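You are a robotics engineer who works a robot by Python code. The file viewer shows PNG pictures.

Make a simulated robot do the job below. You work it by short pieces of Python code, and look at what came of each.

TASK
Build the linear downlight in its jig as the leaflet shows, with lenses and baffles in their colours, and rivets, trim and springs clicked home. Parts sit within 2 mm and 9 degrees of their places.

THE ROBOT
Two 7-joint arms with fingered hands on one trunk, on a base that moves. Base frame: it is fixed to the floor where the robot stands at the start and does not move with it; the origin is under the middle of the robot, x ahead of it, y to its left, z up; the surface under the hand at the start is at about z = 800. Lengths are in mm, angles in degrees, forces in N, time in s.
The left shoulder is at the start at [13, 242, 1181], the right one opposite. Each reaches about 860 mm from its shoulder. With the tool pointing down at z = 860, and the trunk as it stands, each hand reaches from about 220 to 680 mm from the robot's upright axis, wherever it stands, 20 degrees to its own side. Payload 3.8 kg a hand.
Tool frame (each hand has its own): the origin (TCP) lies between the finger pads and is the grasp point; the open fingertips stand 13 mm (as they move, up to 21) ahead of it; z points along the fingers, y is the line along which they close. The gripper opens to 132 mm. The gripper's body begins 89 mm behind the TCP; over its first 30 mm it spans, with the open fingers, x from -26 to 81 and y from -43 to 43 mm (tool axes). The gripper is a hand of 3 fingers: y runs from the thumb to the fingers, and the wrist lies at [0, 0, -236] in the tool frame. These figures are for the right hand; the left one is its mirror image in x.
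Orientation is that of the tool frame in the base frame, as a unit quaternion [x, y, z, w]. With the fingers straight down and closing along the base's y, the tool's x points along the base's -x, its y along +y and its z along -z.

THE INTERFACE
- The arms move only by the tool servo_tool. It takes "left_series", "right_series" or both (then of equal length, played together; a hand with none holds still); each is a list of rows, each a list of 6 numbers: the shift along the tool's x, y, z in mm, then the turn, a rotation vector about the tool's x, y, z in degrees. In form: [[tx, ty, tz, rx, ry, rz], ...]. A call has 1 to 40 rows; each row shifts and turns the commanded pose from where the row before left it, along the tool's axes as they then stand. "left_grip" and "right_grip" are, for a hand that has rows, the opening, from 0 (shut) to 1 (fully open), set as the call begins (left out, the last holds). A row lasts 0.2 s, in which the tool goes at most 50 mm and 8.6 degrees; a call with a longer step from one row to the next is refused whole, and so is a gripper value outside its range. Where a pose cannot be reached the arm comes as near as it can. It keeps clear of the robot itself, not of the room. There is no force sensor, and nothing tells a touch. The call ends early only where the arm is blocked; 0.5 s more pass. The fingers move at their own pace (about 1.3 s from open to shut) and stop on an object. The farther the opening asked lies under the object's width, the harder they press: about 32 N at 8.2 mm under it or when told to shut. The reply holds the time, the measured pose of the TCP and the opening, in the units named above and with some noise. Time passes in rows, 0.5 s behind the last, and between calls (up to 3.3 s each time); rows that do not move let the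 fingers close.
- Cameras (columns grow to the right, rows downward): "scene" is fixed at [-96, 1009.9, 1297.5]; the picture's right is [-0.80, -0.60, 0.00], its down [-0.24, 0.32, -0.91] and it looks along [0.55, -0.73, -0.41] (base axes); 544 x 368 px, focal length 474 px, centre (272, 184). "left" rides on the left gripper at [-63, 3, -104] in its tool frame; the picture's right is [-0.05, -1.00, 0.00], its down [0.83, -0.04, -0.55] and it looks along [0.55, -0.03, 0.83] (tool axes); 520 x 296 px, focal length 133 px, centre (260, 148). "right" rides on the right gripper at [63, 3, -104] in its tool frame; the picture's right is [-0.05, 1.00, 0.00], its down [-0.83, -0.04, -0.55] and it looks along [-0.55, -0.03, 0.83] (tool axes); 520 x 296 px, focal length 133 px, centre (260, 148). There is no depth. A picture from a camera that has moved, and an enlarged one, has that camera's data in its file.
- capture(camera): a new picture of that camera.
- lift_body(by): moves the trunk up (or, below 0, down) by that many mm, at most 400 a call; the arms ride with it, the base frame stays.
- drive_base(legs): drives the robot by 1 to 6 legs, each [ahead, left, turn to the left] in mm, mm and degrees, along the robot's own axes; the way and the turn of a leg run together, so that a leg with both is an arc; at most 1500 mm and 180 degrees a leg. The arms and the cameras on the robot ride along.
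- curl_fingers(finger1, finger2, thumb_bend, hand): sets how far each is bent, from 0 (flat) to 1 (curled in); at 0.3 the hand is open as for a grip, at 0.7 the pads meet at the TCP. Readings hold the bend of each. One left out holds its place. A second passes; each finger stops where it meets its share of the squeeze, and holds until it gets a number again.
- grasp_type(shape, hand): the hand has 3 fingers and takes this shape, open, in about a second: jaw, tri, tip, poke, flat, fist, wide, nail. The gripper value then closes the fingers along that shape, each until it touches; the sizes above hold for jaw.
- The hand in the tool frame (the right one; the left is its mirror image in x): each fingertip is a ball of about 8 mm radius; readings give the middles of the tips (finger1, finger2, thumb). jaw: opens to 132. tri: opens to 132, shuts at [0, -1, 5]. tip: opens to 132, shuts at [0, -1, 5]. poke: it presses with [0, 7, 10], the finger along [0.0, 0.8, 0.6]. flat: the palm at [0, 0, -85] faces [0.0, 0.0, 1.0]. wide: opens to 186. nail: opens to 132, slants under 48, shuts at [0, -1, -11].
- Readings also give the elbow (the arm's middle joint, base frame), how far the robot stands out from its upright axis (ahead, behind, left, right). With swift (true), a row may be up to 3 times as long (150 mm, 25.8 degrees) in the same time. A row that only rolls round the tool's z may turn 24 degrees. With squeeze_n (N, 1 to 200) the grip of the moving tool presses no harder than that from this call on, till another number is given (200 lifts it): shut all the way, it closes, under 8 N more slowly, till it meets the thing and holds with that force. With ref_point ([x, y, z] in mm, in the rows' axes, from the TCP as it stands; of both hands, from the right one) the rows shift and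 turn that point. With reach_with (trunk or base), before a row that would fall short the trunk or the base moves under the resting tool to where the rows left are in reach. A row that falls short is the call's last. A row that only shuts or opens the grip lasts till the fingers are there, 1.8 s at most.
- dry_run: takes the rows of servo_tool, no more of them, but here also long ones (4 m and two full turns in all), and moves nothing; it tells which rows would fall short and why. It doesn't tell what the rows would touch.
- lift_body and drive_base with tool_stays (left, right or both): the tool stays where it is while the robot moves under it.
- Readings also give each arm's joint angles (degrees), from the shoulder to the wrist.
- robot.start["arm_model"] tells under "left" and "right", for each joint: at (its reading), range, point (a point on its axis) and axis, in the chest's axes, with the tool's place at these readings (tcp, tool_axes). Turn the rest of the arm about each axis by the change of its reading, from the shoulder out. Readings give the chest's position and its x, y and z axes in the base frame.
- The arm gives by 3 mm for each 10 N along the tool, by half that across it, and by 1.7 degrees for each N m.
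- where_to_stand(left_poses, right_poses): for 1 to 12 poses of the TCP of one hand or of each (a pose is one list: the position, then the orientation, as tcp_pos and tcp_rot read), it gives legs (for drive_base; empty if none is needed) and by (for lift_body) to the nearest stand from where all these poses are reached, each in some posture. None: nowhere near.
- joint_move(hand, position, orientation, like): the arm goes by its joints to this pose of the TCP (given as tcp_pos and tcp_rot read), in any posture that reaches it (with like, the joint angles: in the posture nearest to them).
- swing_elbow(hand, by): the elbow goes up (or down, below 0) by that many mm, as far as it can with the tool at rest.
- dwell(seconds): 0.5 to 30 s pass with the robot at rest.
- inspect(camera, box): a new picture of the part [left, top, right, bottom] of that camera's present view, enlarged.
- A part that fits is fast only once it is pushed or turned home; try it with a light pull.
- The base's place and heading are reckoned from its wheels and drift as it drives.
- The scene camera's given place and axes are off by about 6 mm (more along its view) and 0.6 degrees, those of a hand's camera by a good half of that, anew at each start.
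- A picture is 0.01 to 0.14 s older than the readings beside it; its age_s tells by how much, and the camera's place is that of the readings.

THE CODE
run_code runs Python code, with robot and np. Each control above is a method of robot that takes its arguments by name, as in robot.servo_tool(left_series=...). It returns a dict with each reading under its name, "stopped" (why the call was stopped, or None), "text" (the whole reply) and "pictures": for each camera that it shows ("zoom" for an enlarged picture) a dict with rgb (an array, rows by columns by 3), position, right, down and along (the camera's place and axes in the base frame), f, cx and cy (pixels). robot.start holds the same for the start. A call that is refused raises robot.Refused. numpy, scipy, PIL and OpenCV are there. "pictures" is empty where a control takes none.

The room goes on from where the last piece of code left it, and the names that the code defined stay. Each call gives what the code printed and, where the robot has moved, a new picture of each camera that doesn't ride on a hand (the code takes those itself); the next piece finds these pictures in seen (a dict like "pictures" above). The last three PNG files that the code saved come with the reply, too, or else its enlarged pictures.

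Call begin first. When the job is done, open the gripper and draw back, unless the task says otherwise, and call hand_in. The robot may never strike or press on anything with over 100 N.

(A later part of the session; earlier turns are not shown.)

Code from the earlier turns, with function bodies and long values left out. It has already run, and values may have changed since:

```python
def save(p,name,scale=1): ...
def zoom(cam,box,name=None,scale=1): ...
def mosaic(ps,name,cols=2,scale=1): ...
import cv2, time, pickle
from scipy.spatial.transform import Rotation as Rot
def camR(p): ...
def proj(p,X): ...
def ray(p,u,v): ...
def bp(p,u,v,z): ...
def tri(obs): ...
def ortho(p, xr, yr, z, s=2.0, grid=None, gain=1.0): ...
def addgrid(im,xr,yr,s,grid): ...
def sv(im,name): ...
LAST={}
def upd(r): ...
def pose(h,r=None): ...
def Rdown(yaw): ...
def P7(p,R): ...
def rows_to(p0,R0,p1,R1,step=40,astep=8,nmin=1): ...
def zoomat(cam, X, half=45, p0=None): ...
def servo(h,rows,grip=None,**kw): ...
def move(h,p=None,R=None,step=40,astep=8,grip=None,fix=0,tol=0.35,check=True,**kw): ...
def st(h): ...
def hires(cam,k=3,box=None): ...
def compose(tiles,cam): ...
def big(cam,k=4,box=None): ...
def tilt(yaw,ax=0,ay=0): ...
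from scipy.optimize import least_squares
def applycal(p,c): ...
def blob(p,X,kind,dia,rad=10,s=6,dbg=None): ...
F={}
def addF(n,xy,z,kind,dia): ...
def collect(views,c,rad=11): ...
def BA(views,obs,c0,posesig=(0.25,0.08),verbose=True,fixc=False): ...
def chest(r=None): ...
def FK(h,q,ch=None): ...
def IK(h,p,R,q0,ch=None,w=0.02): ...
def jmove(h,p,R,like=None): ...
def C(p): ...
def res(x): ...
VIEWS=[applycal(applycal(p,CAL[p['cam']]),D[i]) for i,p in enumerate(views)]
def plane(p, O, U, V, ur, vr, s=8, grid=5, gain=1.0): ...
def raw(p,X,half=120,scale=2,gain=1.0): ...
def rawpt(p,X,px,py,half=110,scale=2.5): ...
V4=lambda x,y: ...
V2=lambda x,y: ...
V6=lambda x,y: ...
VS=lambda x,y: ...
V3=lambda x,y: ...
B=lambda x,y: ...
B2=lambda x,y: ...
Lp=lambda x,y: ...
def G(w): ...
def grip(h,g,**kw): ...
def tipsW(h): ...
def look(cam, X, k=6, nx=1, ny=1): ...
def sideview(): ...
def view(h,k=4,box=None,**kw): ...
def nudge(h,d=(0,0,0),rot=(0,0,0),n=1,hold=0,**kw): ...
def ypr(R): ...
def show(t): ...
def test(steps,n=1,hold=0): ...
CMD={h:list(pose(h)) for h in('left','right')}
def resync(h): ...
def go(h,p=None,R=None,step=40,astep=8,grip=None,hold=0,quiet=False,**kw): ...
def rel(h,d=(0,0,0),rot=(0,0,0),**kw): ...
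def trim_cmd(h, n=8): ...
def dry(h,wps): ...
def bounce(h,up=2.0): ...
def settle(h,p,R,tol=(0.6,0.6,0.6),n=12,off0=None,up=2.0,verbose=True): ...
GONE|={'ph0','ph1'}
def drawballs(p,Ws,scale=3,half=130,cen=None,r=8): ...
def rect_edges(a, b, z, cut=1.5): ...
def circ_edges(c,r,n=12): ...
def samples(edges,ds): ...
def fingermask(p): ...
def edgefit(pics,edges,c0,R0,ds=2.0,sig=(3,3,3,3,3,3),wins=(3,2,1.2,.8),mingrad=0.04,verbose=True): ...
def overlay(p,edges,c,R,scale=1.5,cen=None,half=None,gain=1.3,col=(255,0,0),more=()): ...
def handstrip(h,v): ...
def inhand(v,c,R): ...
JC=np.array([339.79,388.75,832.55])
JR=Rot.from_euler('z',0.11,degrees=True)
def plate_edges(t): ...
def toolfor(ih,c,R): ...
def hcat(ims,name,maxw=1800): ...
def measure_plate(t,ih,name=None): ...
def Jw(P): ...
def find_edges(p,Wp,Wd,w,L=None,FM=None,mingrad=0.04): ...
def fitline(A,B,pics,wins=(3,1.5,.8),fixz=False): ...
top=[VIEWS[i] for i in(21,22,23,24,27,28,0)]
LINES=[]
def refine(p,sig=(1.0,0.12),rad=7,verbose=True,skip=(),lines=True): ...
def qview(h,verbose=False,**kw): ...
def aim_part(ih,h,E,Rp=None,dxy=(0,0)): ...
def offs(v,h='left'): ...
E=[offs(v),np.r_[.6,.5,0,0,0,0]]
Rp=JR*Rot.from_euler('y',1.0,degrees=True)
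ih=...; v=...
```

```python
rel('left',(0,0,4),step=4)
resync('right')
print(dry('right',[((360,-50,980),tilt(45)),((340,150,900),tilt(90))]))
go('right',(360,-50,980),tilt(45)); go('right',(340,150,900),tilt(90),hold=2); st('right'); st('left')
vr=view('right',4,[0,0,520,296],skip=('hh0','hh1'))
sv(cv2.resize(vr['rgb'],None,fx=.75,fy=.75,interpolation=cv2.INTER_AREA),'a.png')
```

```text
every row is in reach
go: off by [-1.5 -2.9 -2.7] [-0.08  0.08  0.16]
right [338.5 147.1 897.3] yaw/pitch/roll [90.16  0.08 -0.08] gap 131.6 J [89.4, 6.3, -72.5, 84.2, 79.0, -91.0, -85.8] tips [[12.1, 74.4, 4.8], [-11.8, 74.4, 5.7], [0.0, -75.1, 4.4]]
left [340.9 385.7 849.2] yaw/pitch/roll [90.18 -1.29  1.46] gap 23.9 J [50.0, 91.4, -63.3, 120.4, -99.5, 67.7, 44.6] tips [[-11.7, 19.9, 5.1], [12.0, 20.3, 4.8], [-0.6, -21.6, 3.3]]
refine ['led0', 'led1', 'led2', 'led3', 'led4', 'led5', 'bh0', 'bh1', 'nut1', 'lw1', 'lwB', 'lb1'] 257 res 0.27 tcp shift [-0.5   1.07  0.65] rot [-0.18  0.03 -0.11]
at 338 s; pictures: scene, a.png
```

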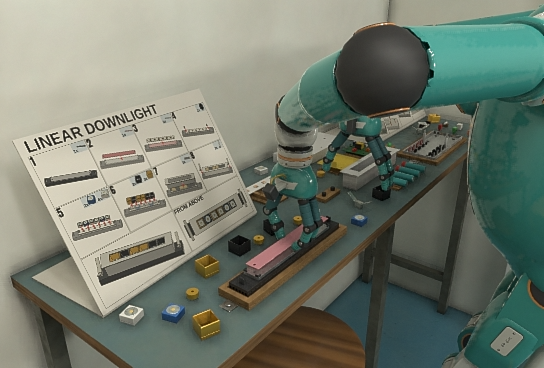

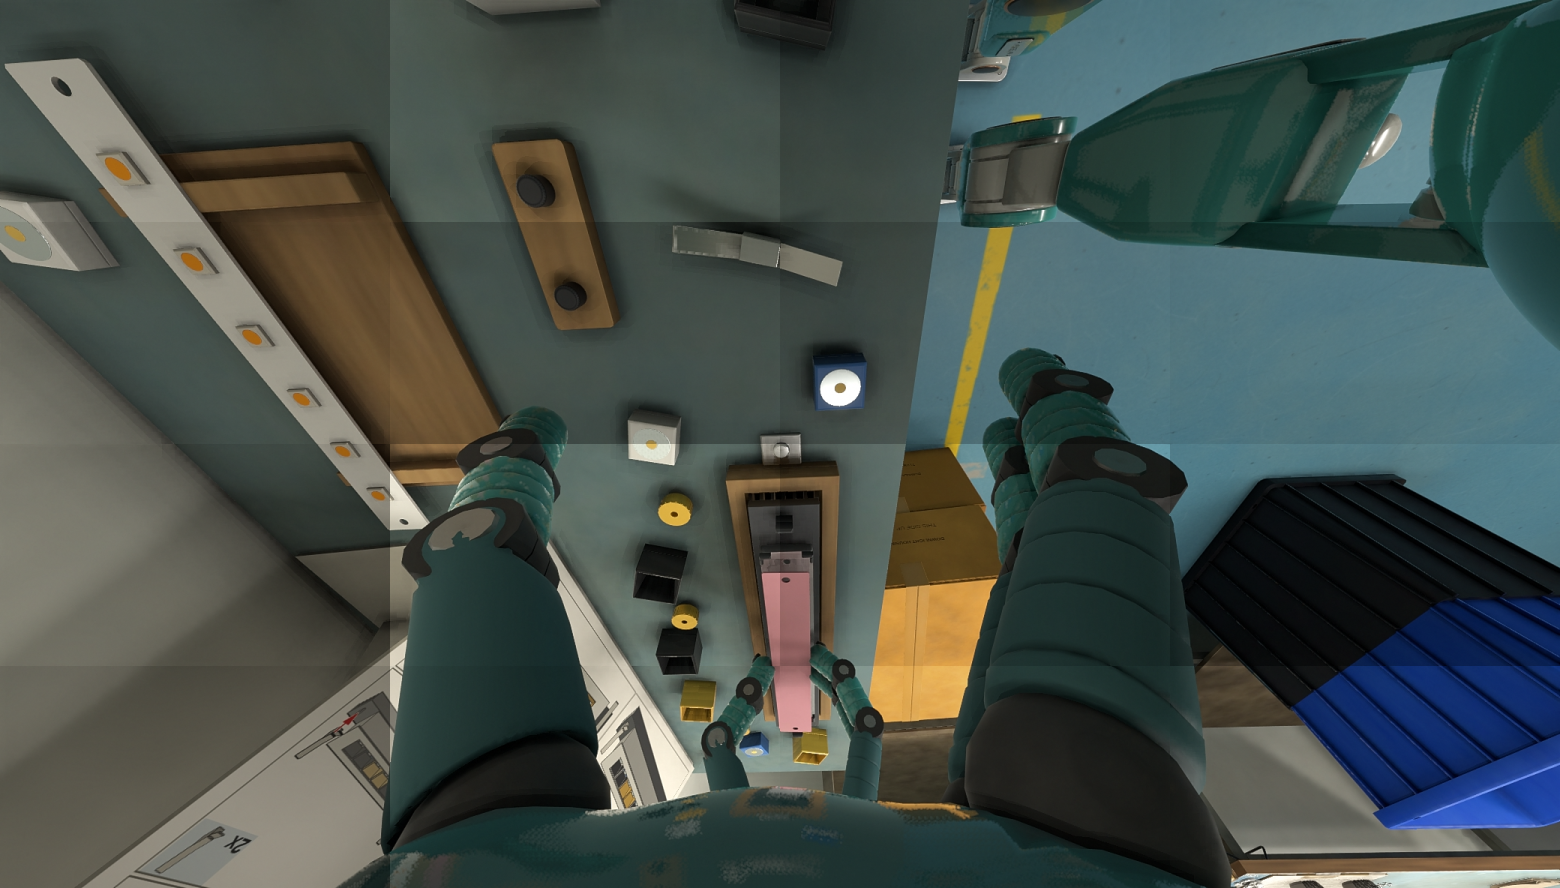

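```python
def rview(X=None,box=None):
    # observer picture from the right hand, localised on landmarks
    v=refine(C(big('right',3,[87,98,347,296])),verbose=False,sig=(1.2,.12))
    p=applycal(C(big('right',6,box or [217,147,303,245])),v['dc']); p['nlm']=v['nlm']; return p
def measure_plate(t,ih,name=None,extra=[]):
    v=qview('left'); T,Rt=v['tcpm']; c0=T+Rt.apply(ih[0]); R0=Rt*ih[1]
    hp=handstrip('left',v); sp_=look('scene',c0,k=6,nx=2,ny=2); rp=rview(); ed=plate_edges(t)
    top=rect_edges(14,110,0); bot=rect_edges(14,110,-t); holes=circ_edges((0,103.4,0),2.4)+circ_edges((0,-103.4,0),2.4)
    ed[2]=[top[0],top[1],top[2],bot[3]]+holes
    for k in ed: ed[k]=ed[k]+extra
    c,R=edgefit([hp,sp_,rp],ed,c0,R0,verbose=False,wins=(3,2,1.2,.7,.5),ds=1.5)
    ih=inhand(v,c,R); ends=[JR.inv().apply(c+R.apply([0,s*110,-t])-JC) for s in(1,-1)]
    print('ends(+y,-y) rel pocket',ends[0]-[0,110,0],ends[1]+[0,110,0],'rot',(JR.inv()*R).as_rotvec(degrees=True),'inhand',ih[0],(ih[1]*tilt(90)).as_rotvec(degrees=True),'tcp-cmd',T-CMD['left'][0],'lm',v['nlm'],rp['nlm'])
    if name:
        POCK=rect_edges(14,110,0)
        hcat([overlay(rp,ed[2],c,R,1.5)[:,120:660],overlay(sp_,ed[1],c,R,1.9,cen=c+[0,10,-10],half=320)],name)
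    return c,R,ih,v
c,R,ih,v=measure_plate(1,ih,'a.png')
c,R,ih,v=measure_plate(1,ih,'a.png')
```

```text
ends(+y,-y) rel pocket [ 1.47 -2.43 11.96] [ 0.78 -2.41 14.76] rot [-0.73  1.58 -0.19] inhand [0.15 0.1  2.56] [-3.04  2.23  0.27] tcp-cmd [-0.07  0.45  0.61] lm 1 8
ends(+y,-y) rel pocket [-0.66 -1.42 16.57] [-0.69 -1.42 17.09] rot [-0.13  2.8  -0.01] inhand [-0.96  1.81 -0.86] [-4.23  1.62  0.12] tcp-cmd [-0.05  0.41  0.68] lm 1 8
at 340 s; pictures: scene, a.png
```

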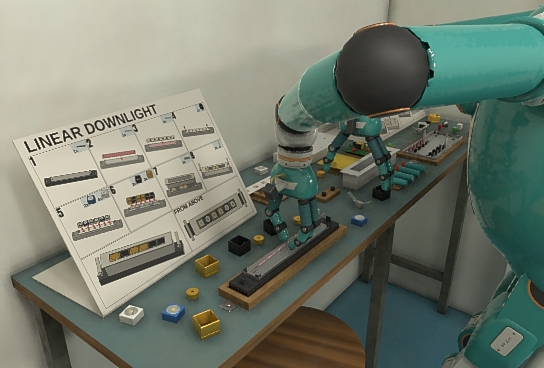

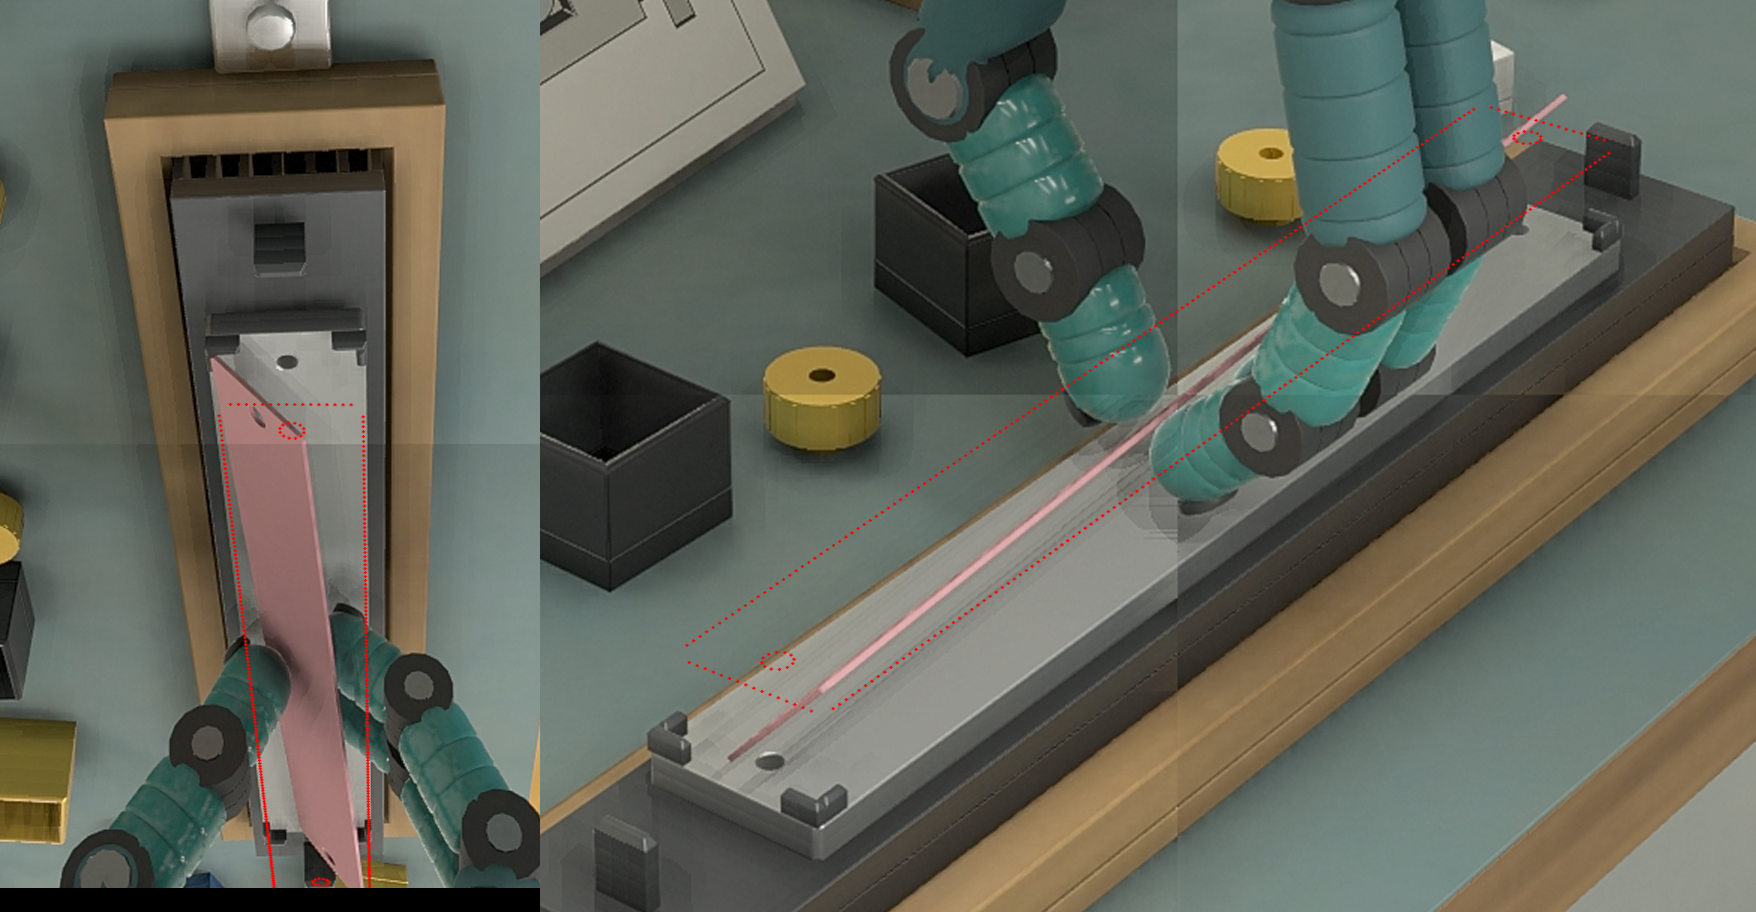

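```python
def peek(X=None,name='a.png',k=6):
    X=JC if X is None else np.array(X,float)
    a=C(big('right',6,[217,147,303,245])); b=look('scene',X,k=6,nx=2,ny=2); c=look('left',X,k=3)
    hcat([cv2.resize(a['rgb'],None,fx=1.3,fy=1.3)[:,100:560],raw(b,X+[0,10,0],320,1.5,1.2),np.vstack([c['rgb']])[:,80:440]],name)
    return a,b,c
peek(JC+[0,0,8]);
```

```text
at 340 s; pictures: a.png
```

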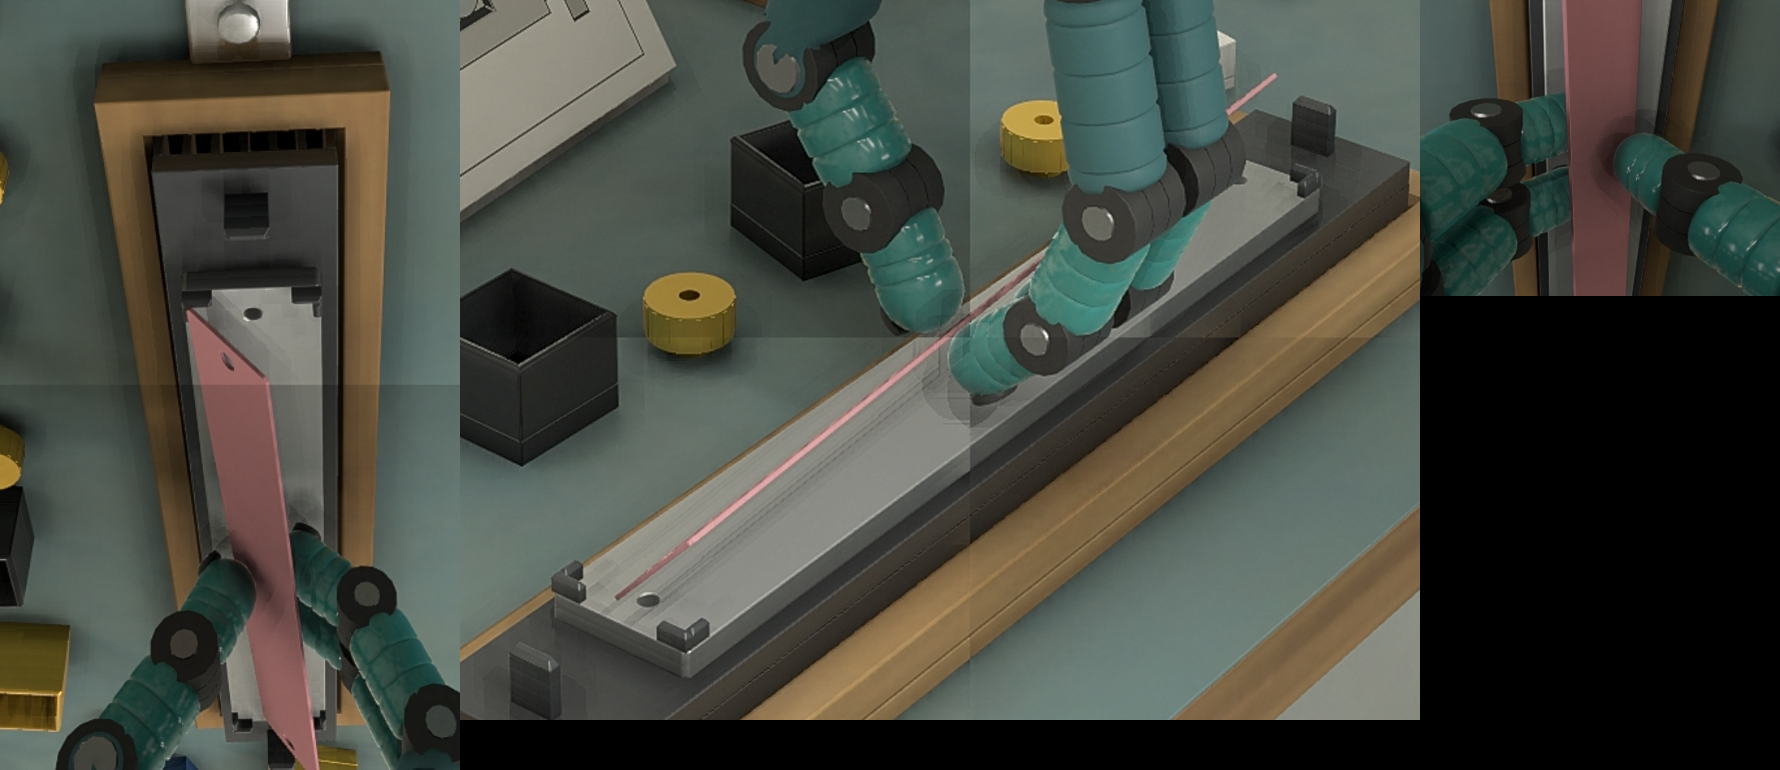

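```python
grip('left',G(44)); servo('left',[[0]*6]*3); st('left')
a,b,c_=peek(JC+[0,0,4]);
```

```text
left [340.8 386.1 849.1] yaw/pitch/roll [90.18 -1.29  1.46] gap 45.4 J [50.0, 91.4, -63.3, 120.4, -99.5, 67.6, 44.6] tips [[-11.7, 31.3, 5.2], [11.1, 29.1, 5.3], [0.0, -31.1, 3.8]]
at 341 s; pictures: scene, a.png
```

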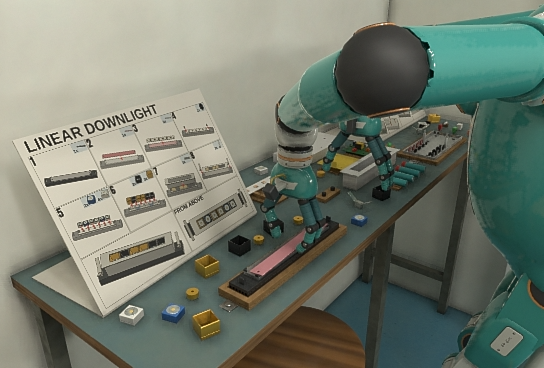

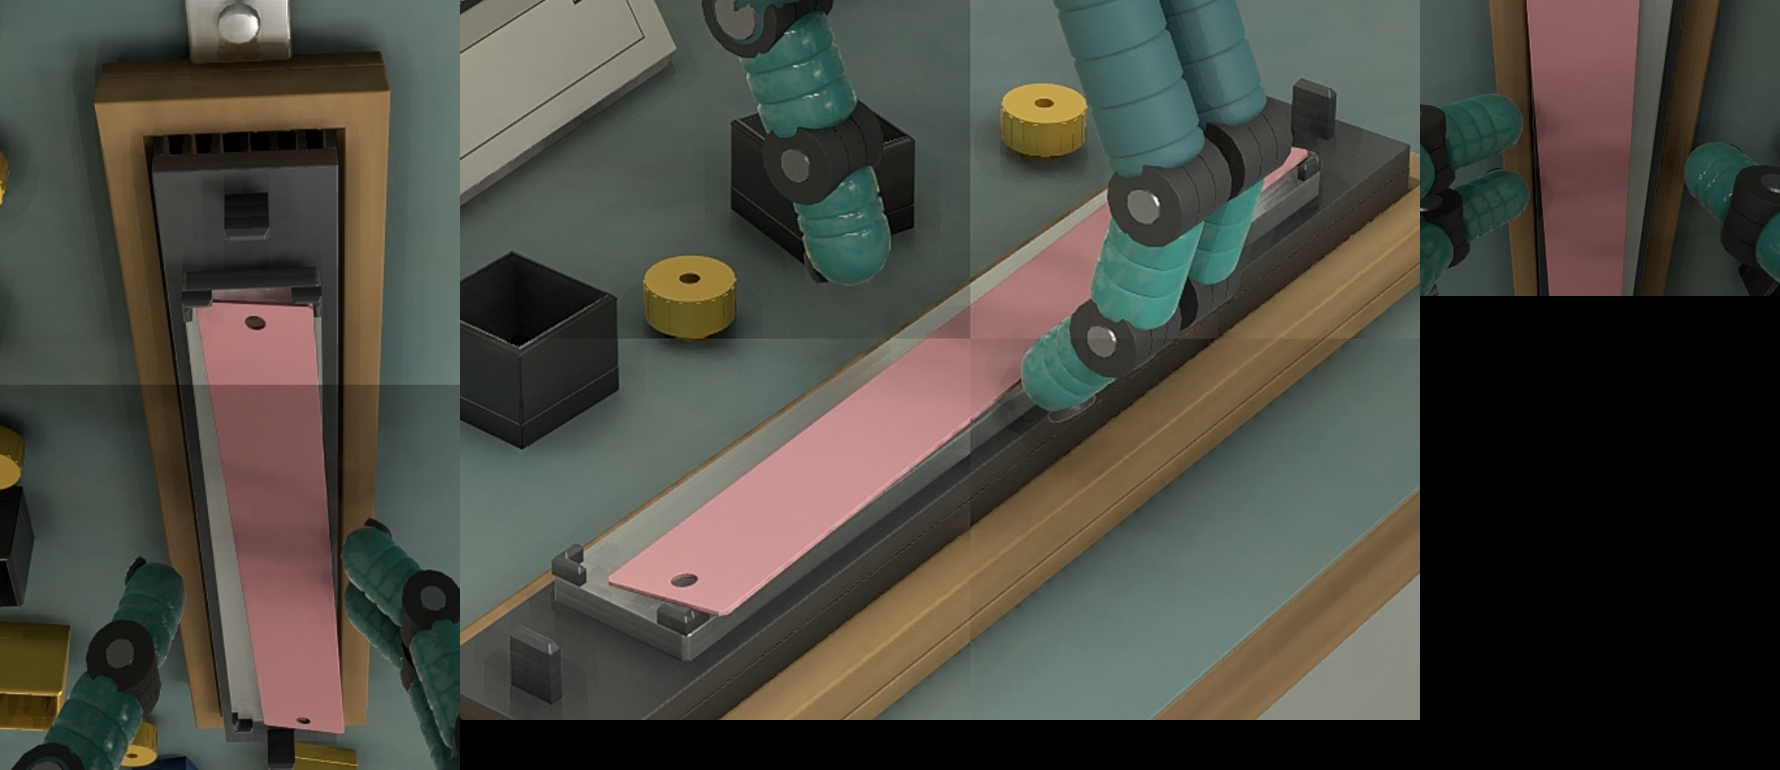

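```python
go('left',(340,420,890),tilt(90),step=10,grip=G(90),hold=2)
def plate_on_jig(t,c0,R0,name='a.png',wins=(4,3,2,1.2,.7,.5),extra=[]):
    v=qview('left'); hp=applycal(C(big('left',4,[195,0,325,222])),v['dc']); sp_=look('scene',JC,k=6,nx=2,ny=2); rp=rview(); ed=plate_edges(t)
    top=rect_edges(14,110,0); bot=rect_edges(14,110,-t); holes=circ_edges((0,103.4,0),2.4)+circ_edges((0,-103.4,0),2.4)
    ed[2]=[top[0],top[1],top[2],bot[3]]+holes
    for k in ed: ed[k]=ed[k]+extra
    c,R=edgefit([hp,sp_,rp],ed,c0,R0,verbose=False,wins=wins,ds=1.5,sig=(5,5,5,5,8,5))
    for sx in(1,-1): print('corners x%+d'%sx,[JR.inv().apply(c+R.apply([sx*14,s*110,-t])-JC) for s in(1,-1)])
    hcat([overlay(rp,ed[2],c,R,1.5)[:,120:660],overlay(sp_,ed[1],c,R,1.9,cen=c+[0,10,-10],half=320)],name)
    return c,R
c,R=plate_on_jig(1,Jw((-5,-2.5,4.5)),Rot.from_euler('xyz',[-.7,5,2.2],degrees=True))
```

```text
corners x+1 [array([  5.18, 109.96,   1.33]), array([  13.61, -109.88,    0.19])]
corners x-1 [array([-22.54, 108.87,   5.11]), array([ -14.11, -110.96,    3.97])]
at 343 s; pictures: scene, a.png
```

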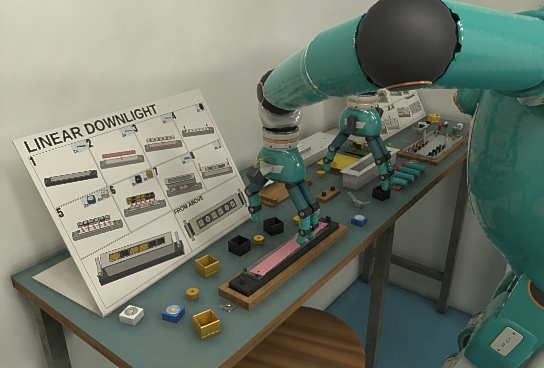

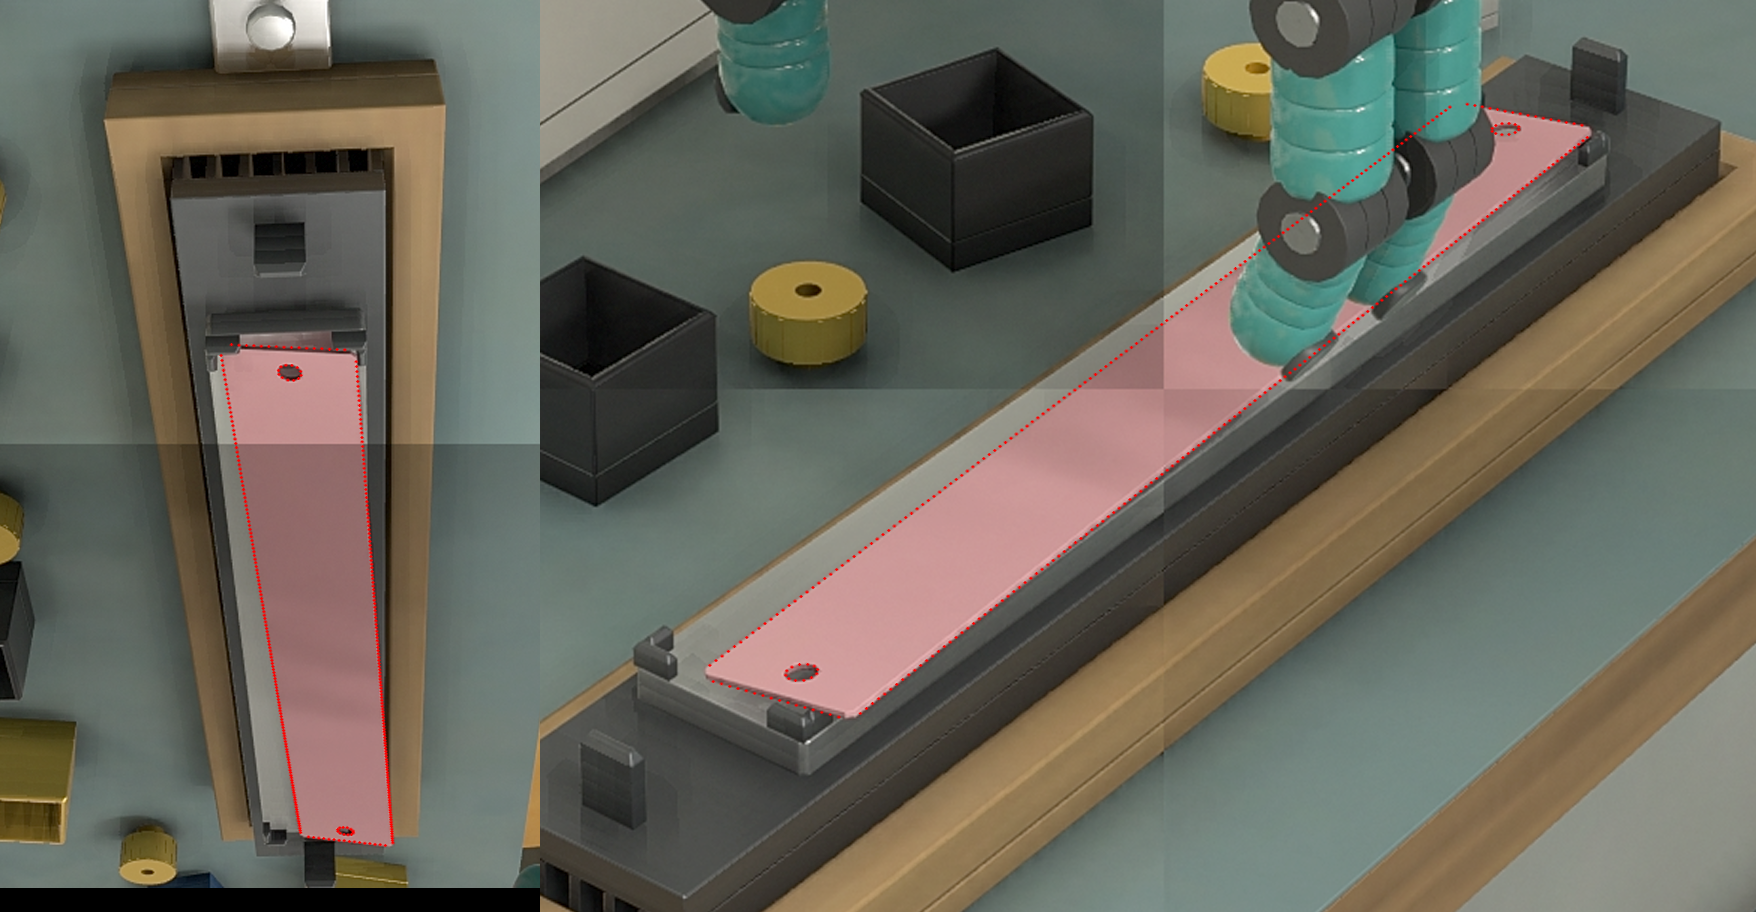

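```python
grip('left',G(60)); st('left')
fy=np.mean([LAST['left_fingertips'][0][1],LAST['left_fingertips'][1][1]]); print(fy)
o=np.array([.5,.4,.3])
go('left',Jw((-35+fy,72,40))-o,step=15)
go('left',Jw((-35+fy,72,11.5))-o,step=8,hold=2)
v=qview('left',True); print(JR.inv().apply(v['tcpm'][0]-JC))
go('left',Jw((-25+fy,72,11.5))-o,step=1.5,hold=2)
v=qview('left',True); print(JR.inv().apply(v['tcpm'][0]-JC))
peek(JC+[0,0,4]);
```

```text
left [339.5 420.4 890.3] yaw/pitch/roll [90.16  0.16  0.16] gap 59.2 J [51.1, 98.3, -60.6, 117.5, -89.1, 69.0, 34.3] tips [[-12.1, 37.1, 4.6], [11.8, 38.6, 4.2], [-0.4, -39.4, 4.5]]
37.85
refine ['nut2'] 126 res 0.02 tcp shift [ 0.32 -0.62 -0.38] rot [ 0.03  0.06 -0.04]
[ 3.07 73.53 10.97]
refine ['nut2'] 117 res 0.01 tcp shift [ 1.35 -0.93  0.21] rot [0.06 0.16 0.  ]
[12.7  72.19 11.76]
at 350 s; pictures: scene, a.png
```

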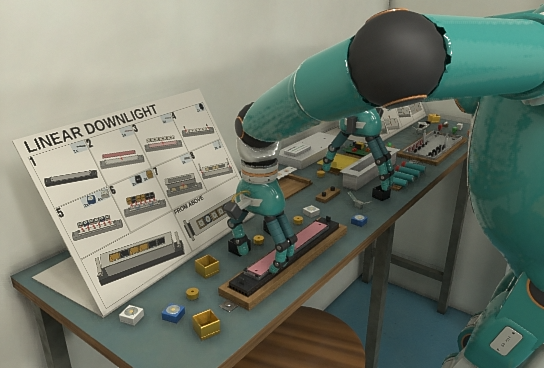

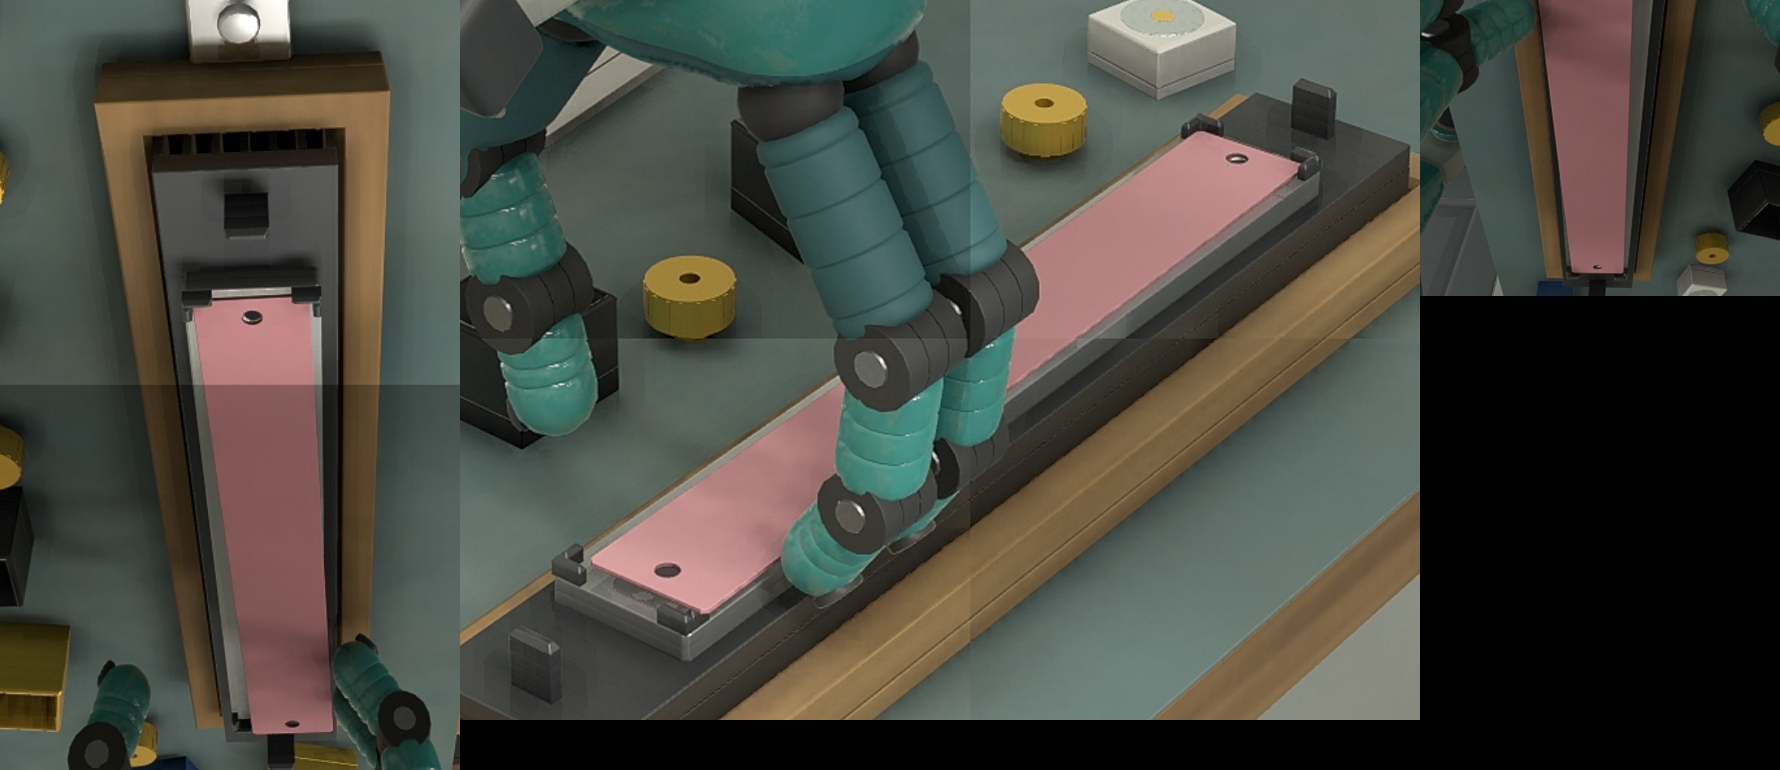

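```python
go('left',Jw((-21.5+fy,72,11.5))-o,step=1.0,hold=2)
v=qview('left',True); print(JR.inv().apply(v['tcpm'][0]-JC))
peek(JC+[0,0,4]);
```

```text
refine ['nut2', 'hh0'] 54 res 0.09 tcp shift [-0.03  0.95  0.77] rot [-0.02 -0.27  0.79]
[15.02 74.27 12.82]
at 352 s; pictures: scene, a.png
```

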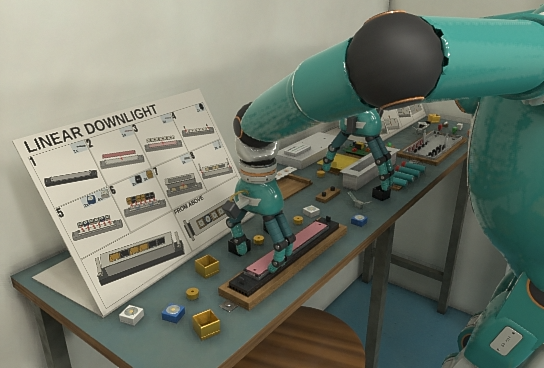

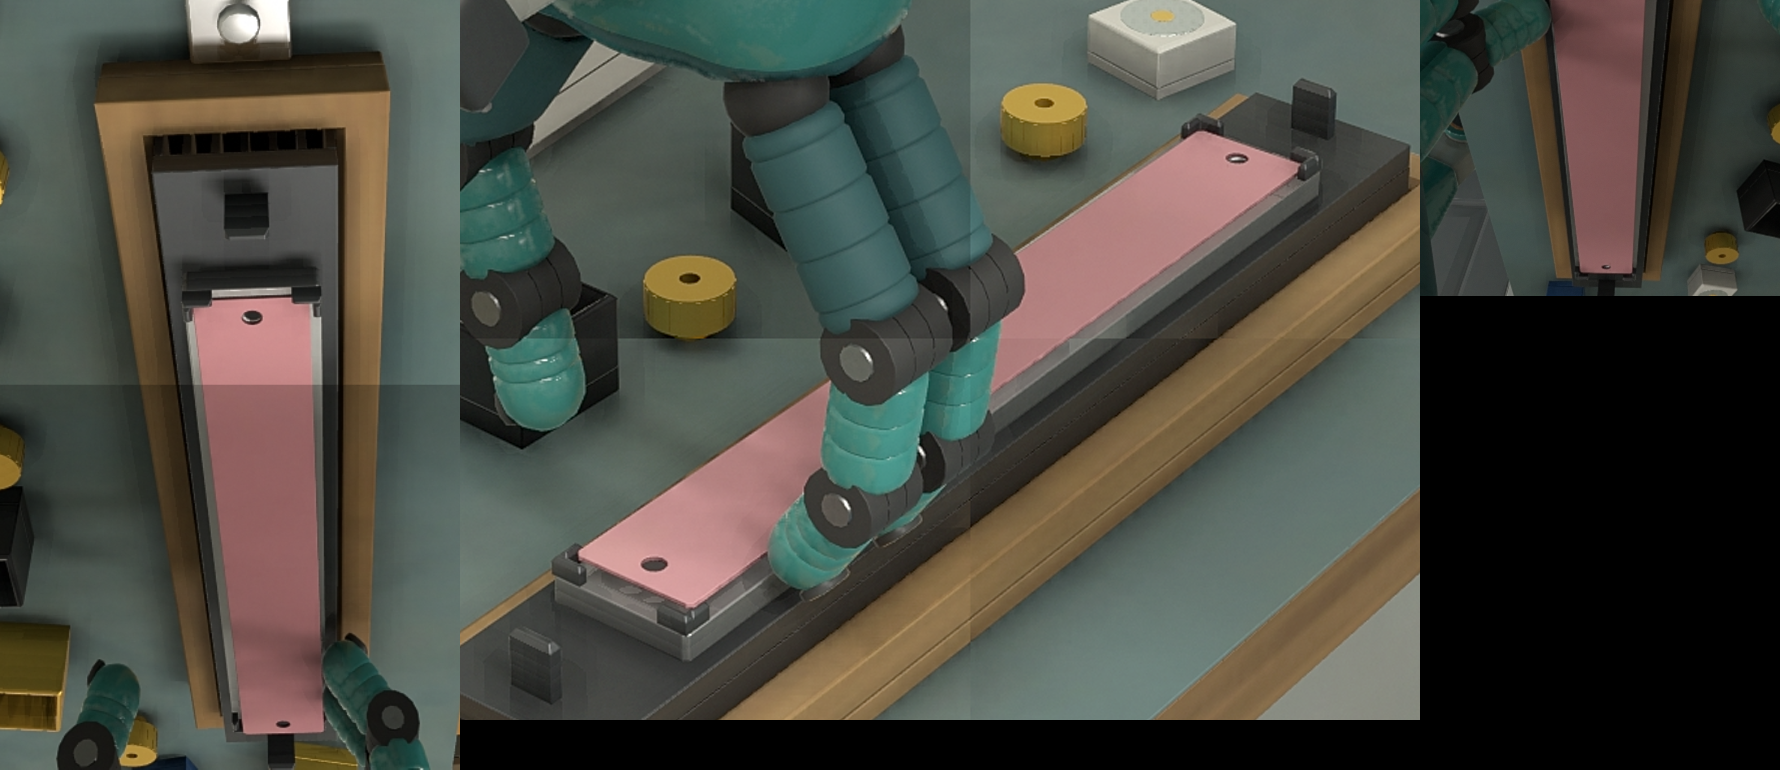

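```python
GONE|={'hh0','hh1'}
c,R=plate_on_jig(1,Jw((-1,0,3.3)),Rot.from_euler('xyz',[1.2,0,.5],degrees=True),name='b.png')
rel('left',(1.3,0,-.5),step=1,hold=2)
c,R=plate_on_jig(1,c,R,name='b.png')
```

```text
corners x+1 [array([ 12.85, 109.86,   4.04]), array([  12.59, -110.14,    2.85])]
corners x-1 [array([-15.15, 109.89,   3.99]), array([ -15.41, -110.1 ,    2.8 ])]
corners x+1 [array([ 15.04, 108.93,   0.82]), array([  11.76, -111.02,    4.16])]
corners x-1 [array([-12.96, 109.34,   0.27]), array([ -16.23, -110.61,    3.62])]
at 354 s; pictures: scene, b.png
```

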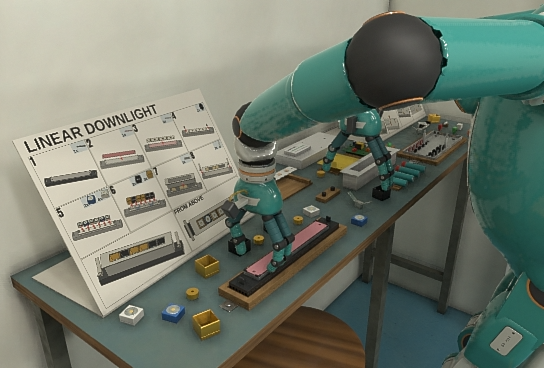

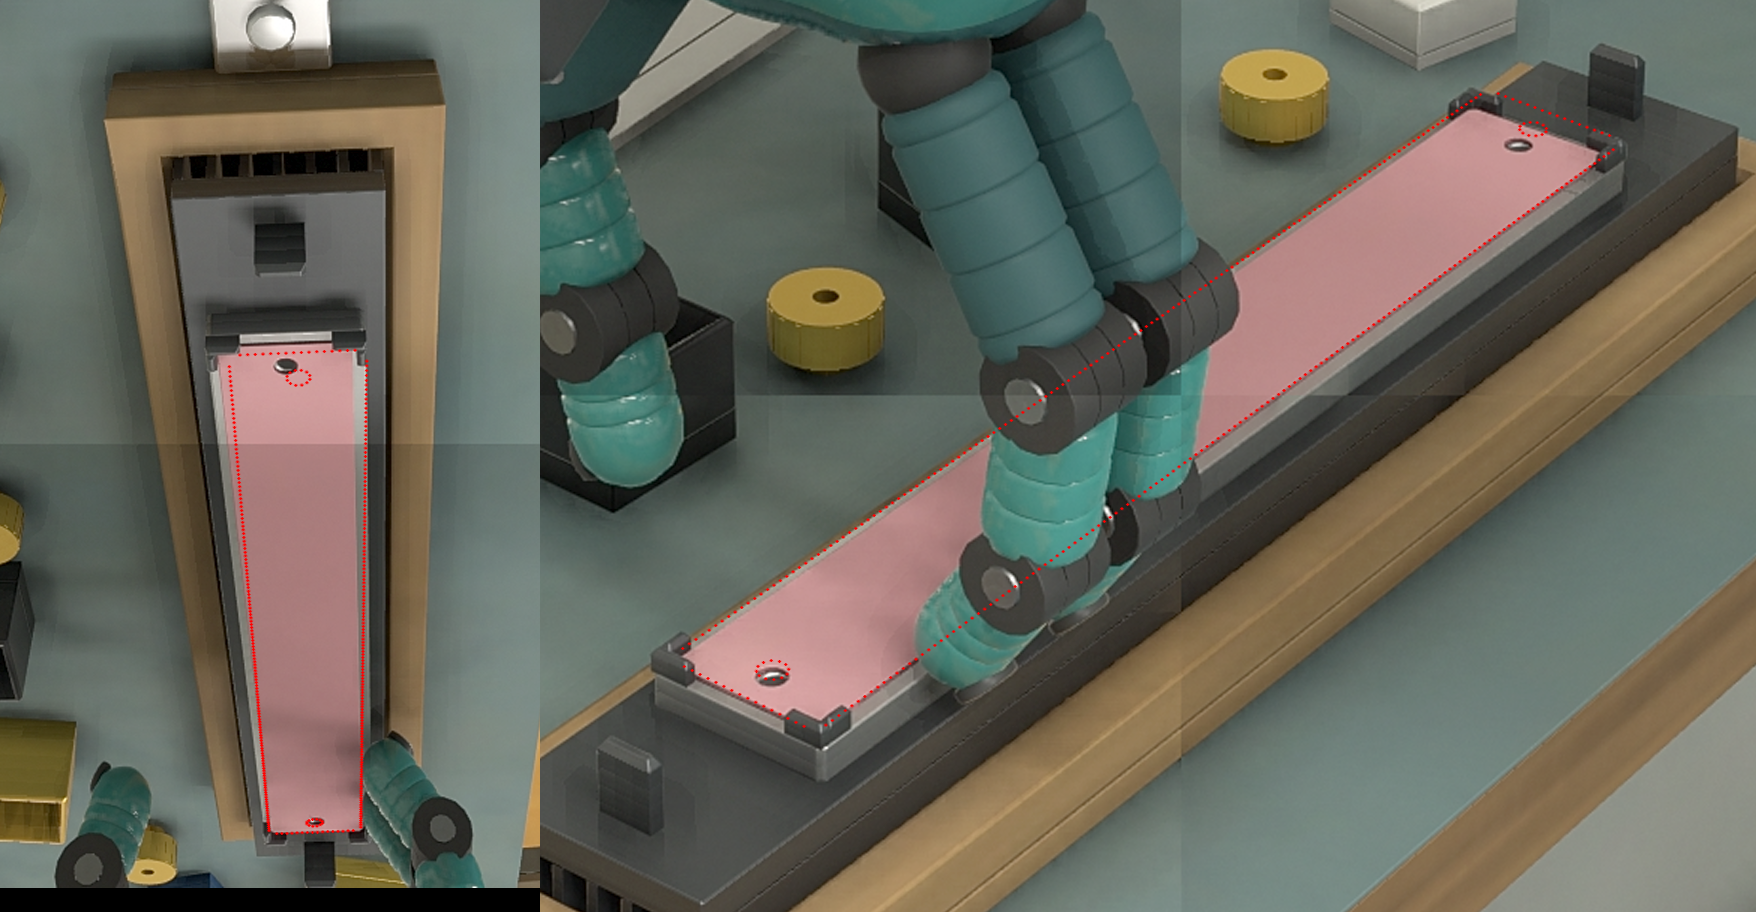

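```python
rel('left',(-4,0,0),step=4); go('left',(340,430,900),tilt(90),step=15,grip=G(110),hold=2)
c,R=plate_on_jig(1,Jw((0,0,1)),JR,name='a.png',wins=(1.5,1,.7,.5))
```

```text
corners x+1 [array([ 14.5 , 109.95,  -0.18]), array([  14.59, -110.05,   -0.35])]
corners x-1 [array([-13.49, 109.94,   0.75]), array([ -13.39, -110.06,    0.58])]
at 356 s; pictures: scene, a.png
```

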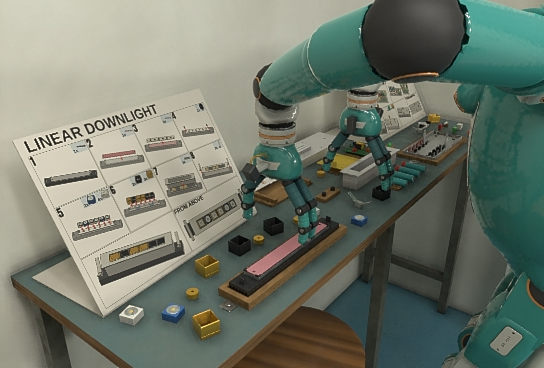

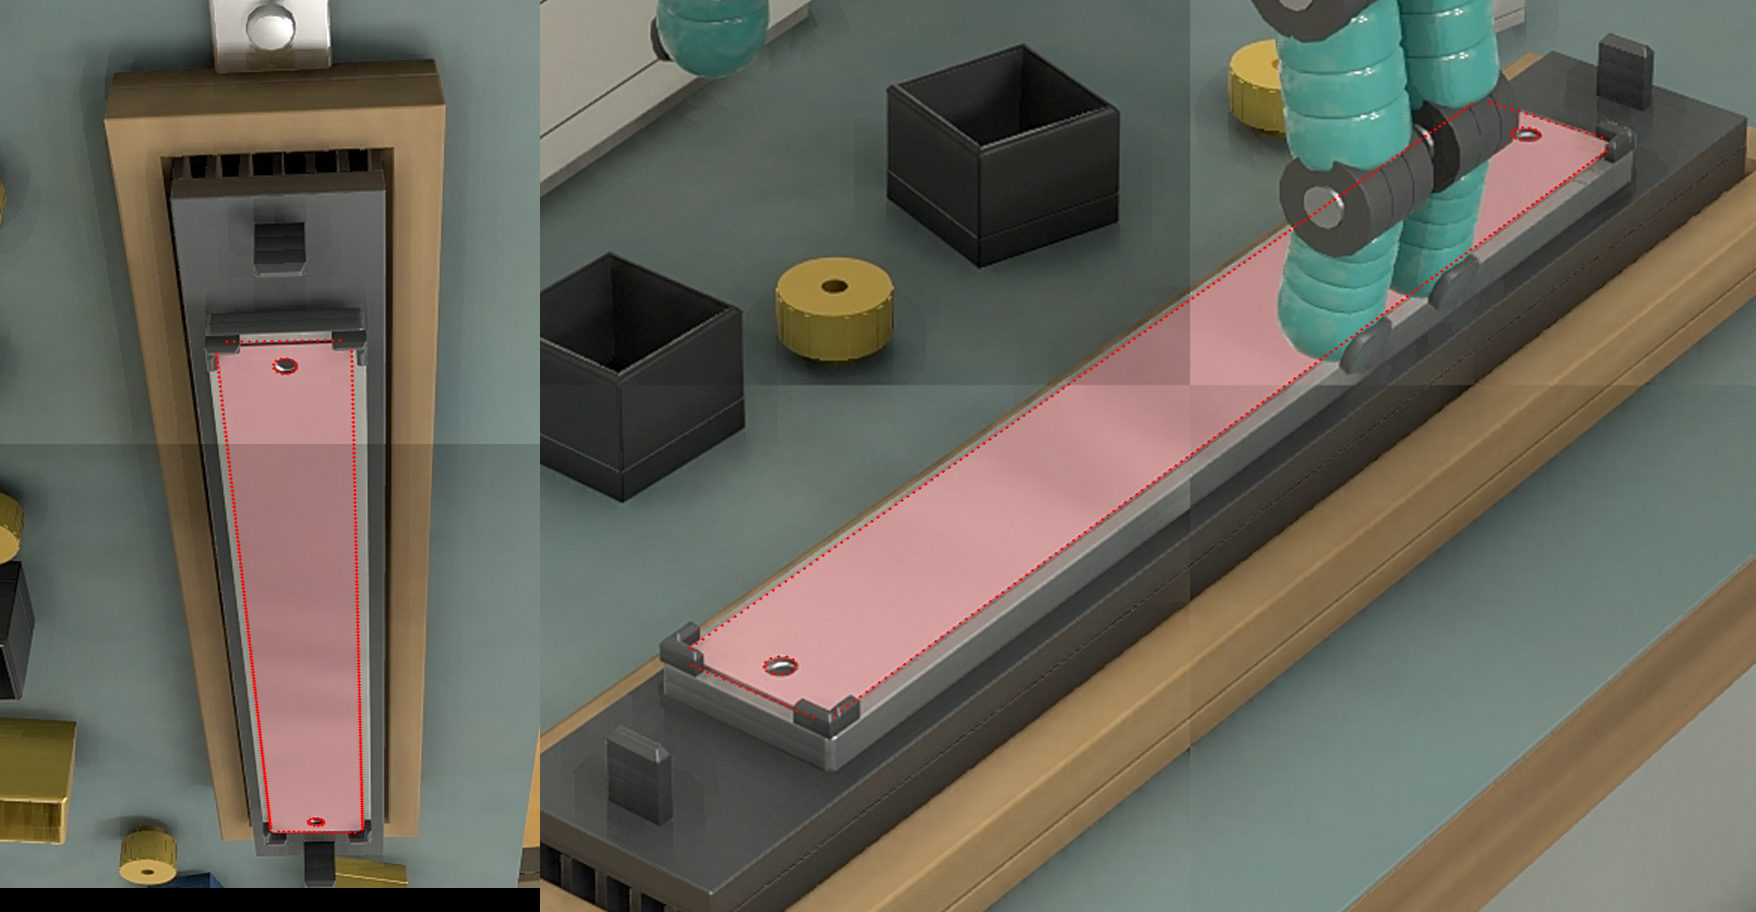

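```python
go('right',(340,120,930),step=20); go('right',(350,-120,960),tilt(90)); trim_cmd('right',10)
go('left',(400,260,940),tilt(90))
upd(robot.grasp_type(shape='nail',hand='left'))
print(dry('left',[((580,149.3,880),tilt(90)),((580,149.3,813),tilt(90))]))
go('left',(470,190,930),tilt(90),grip=G(38)); go('left',(580,149.3,870),tilt(90.1),hold=2); st('left')
E=[]
for i in range(3):
    rel('left',(0,0,-10),step=8,hold=1); v=qview('left'); E.append(offs(v)); print(E[-1],v['nlm'])
v=settle('left',(580.05,149.3,813.7),tilt(90.1),tol=(1,.8,.35),off0=np.mean(E,0))
st('left')
a=look('scene',(580,149,822)); b=look('left',(580,149,817),k=3)
mosaic([a,b],'a.png',scale=1.5)
```

```text
trim right [-0.55 -1.17 -0.94 -0.02  0.12  0.  ] sd [0.58 0.34 0.84 0.04 0.05 0.  ]
every row is in reach
left [580.1 150.7 871.3] yaw/pitch/roll [90.24  0.24  0.08] gap 38.4 J [80.8, 34.7, -67.6, 59.4, -99.2, 85.7, 40.1] tips [[-11.7, 26.5, -10.0], [12.0, 27.4, -11.1], [-0.3, -28.6, -11.5]]
[-0.21  1.6  -0.55  0.08  0.23  0.23] 8
[-0.05  1.89 -0.05  0.17  0.07  0.11] 9
[ 0.18  1.17 -0.62  0.16  0.1   0.03] 8
settle: tries 12 err [-0.69  0.64 -0.06] rot [-0.02  0.05 -0.08] off [ 0.71  1.12 -0.75  0.04  0.12  0.13]
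left [578.6 149.7 813.1] yaw/pitch/roll [90.    0.16 -0.  ] gap 38.5 J [77.0, 31.3, -69.5, 54.5, -101.2, 80.0, 37.9] tips [[-11.7, 26.5, -10.0], [12.0, 27.4, -11.1], [-0.5, -28.0, -12.6]]
at 392 s; pictures: scene, a.png
```

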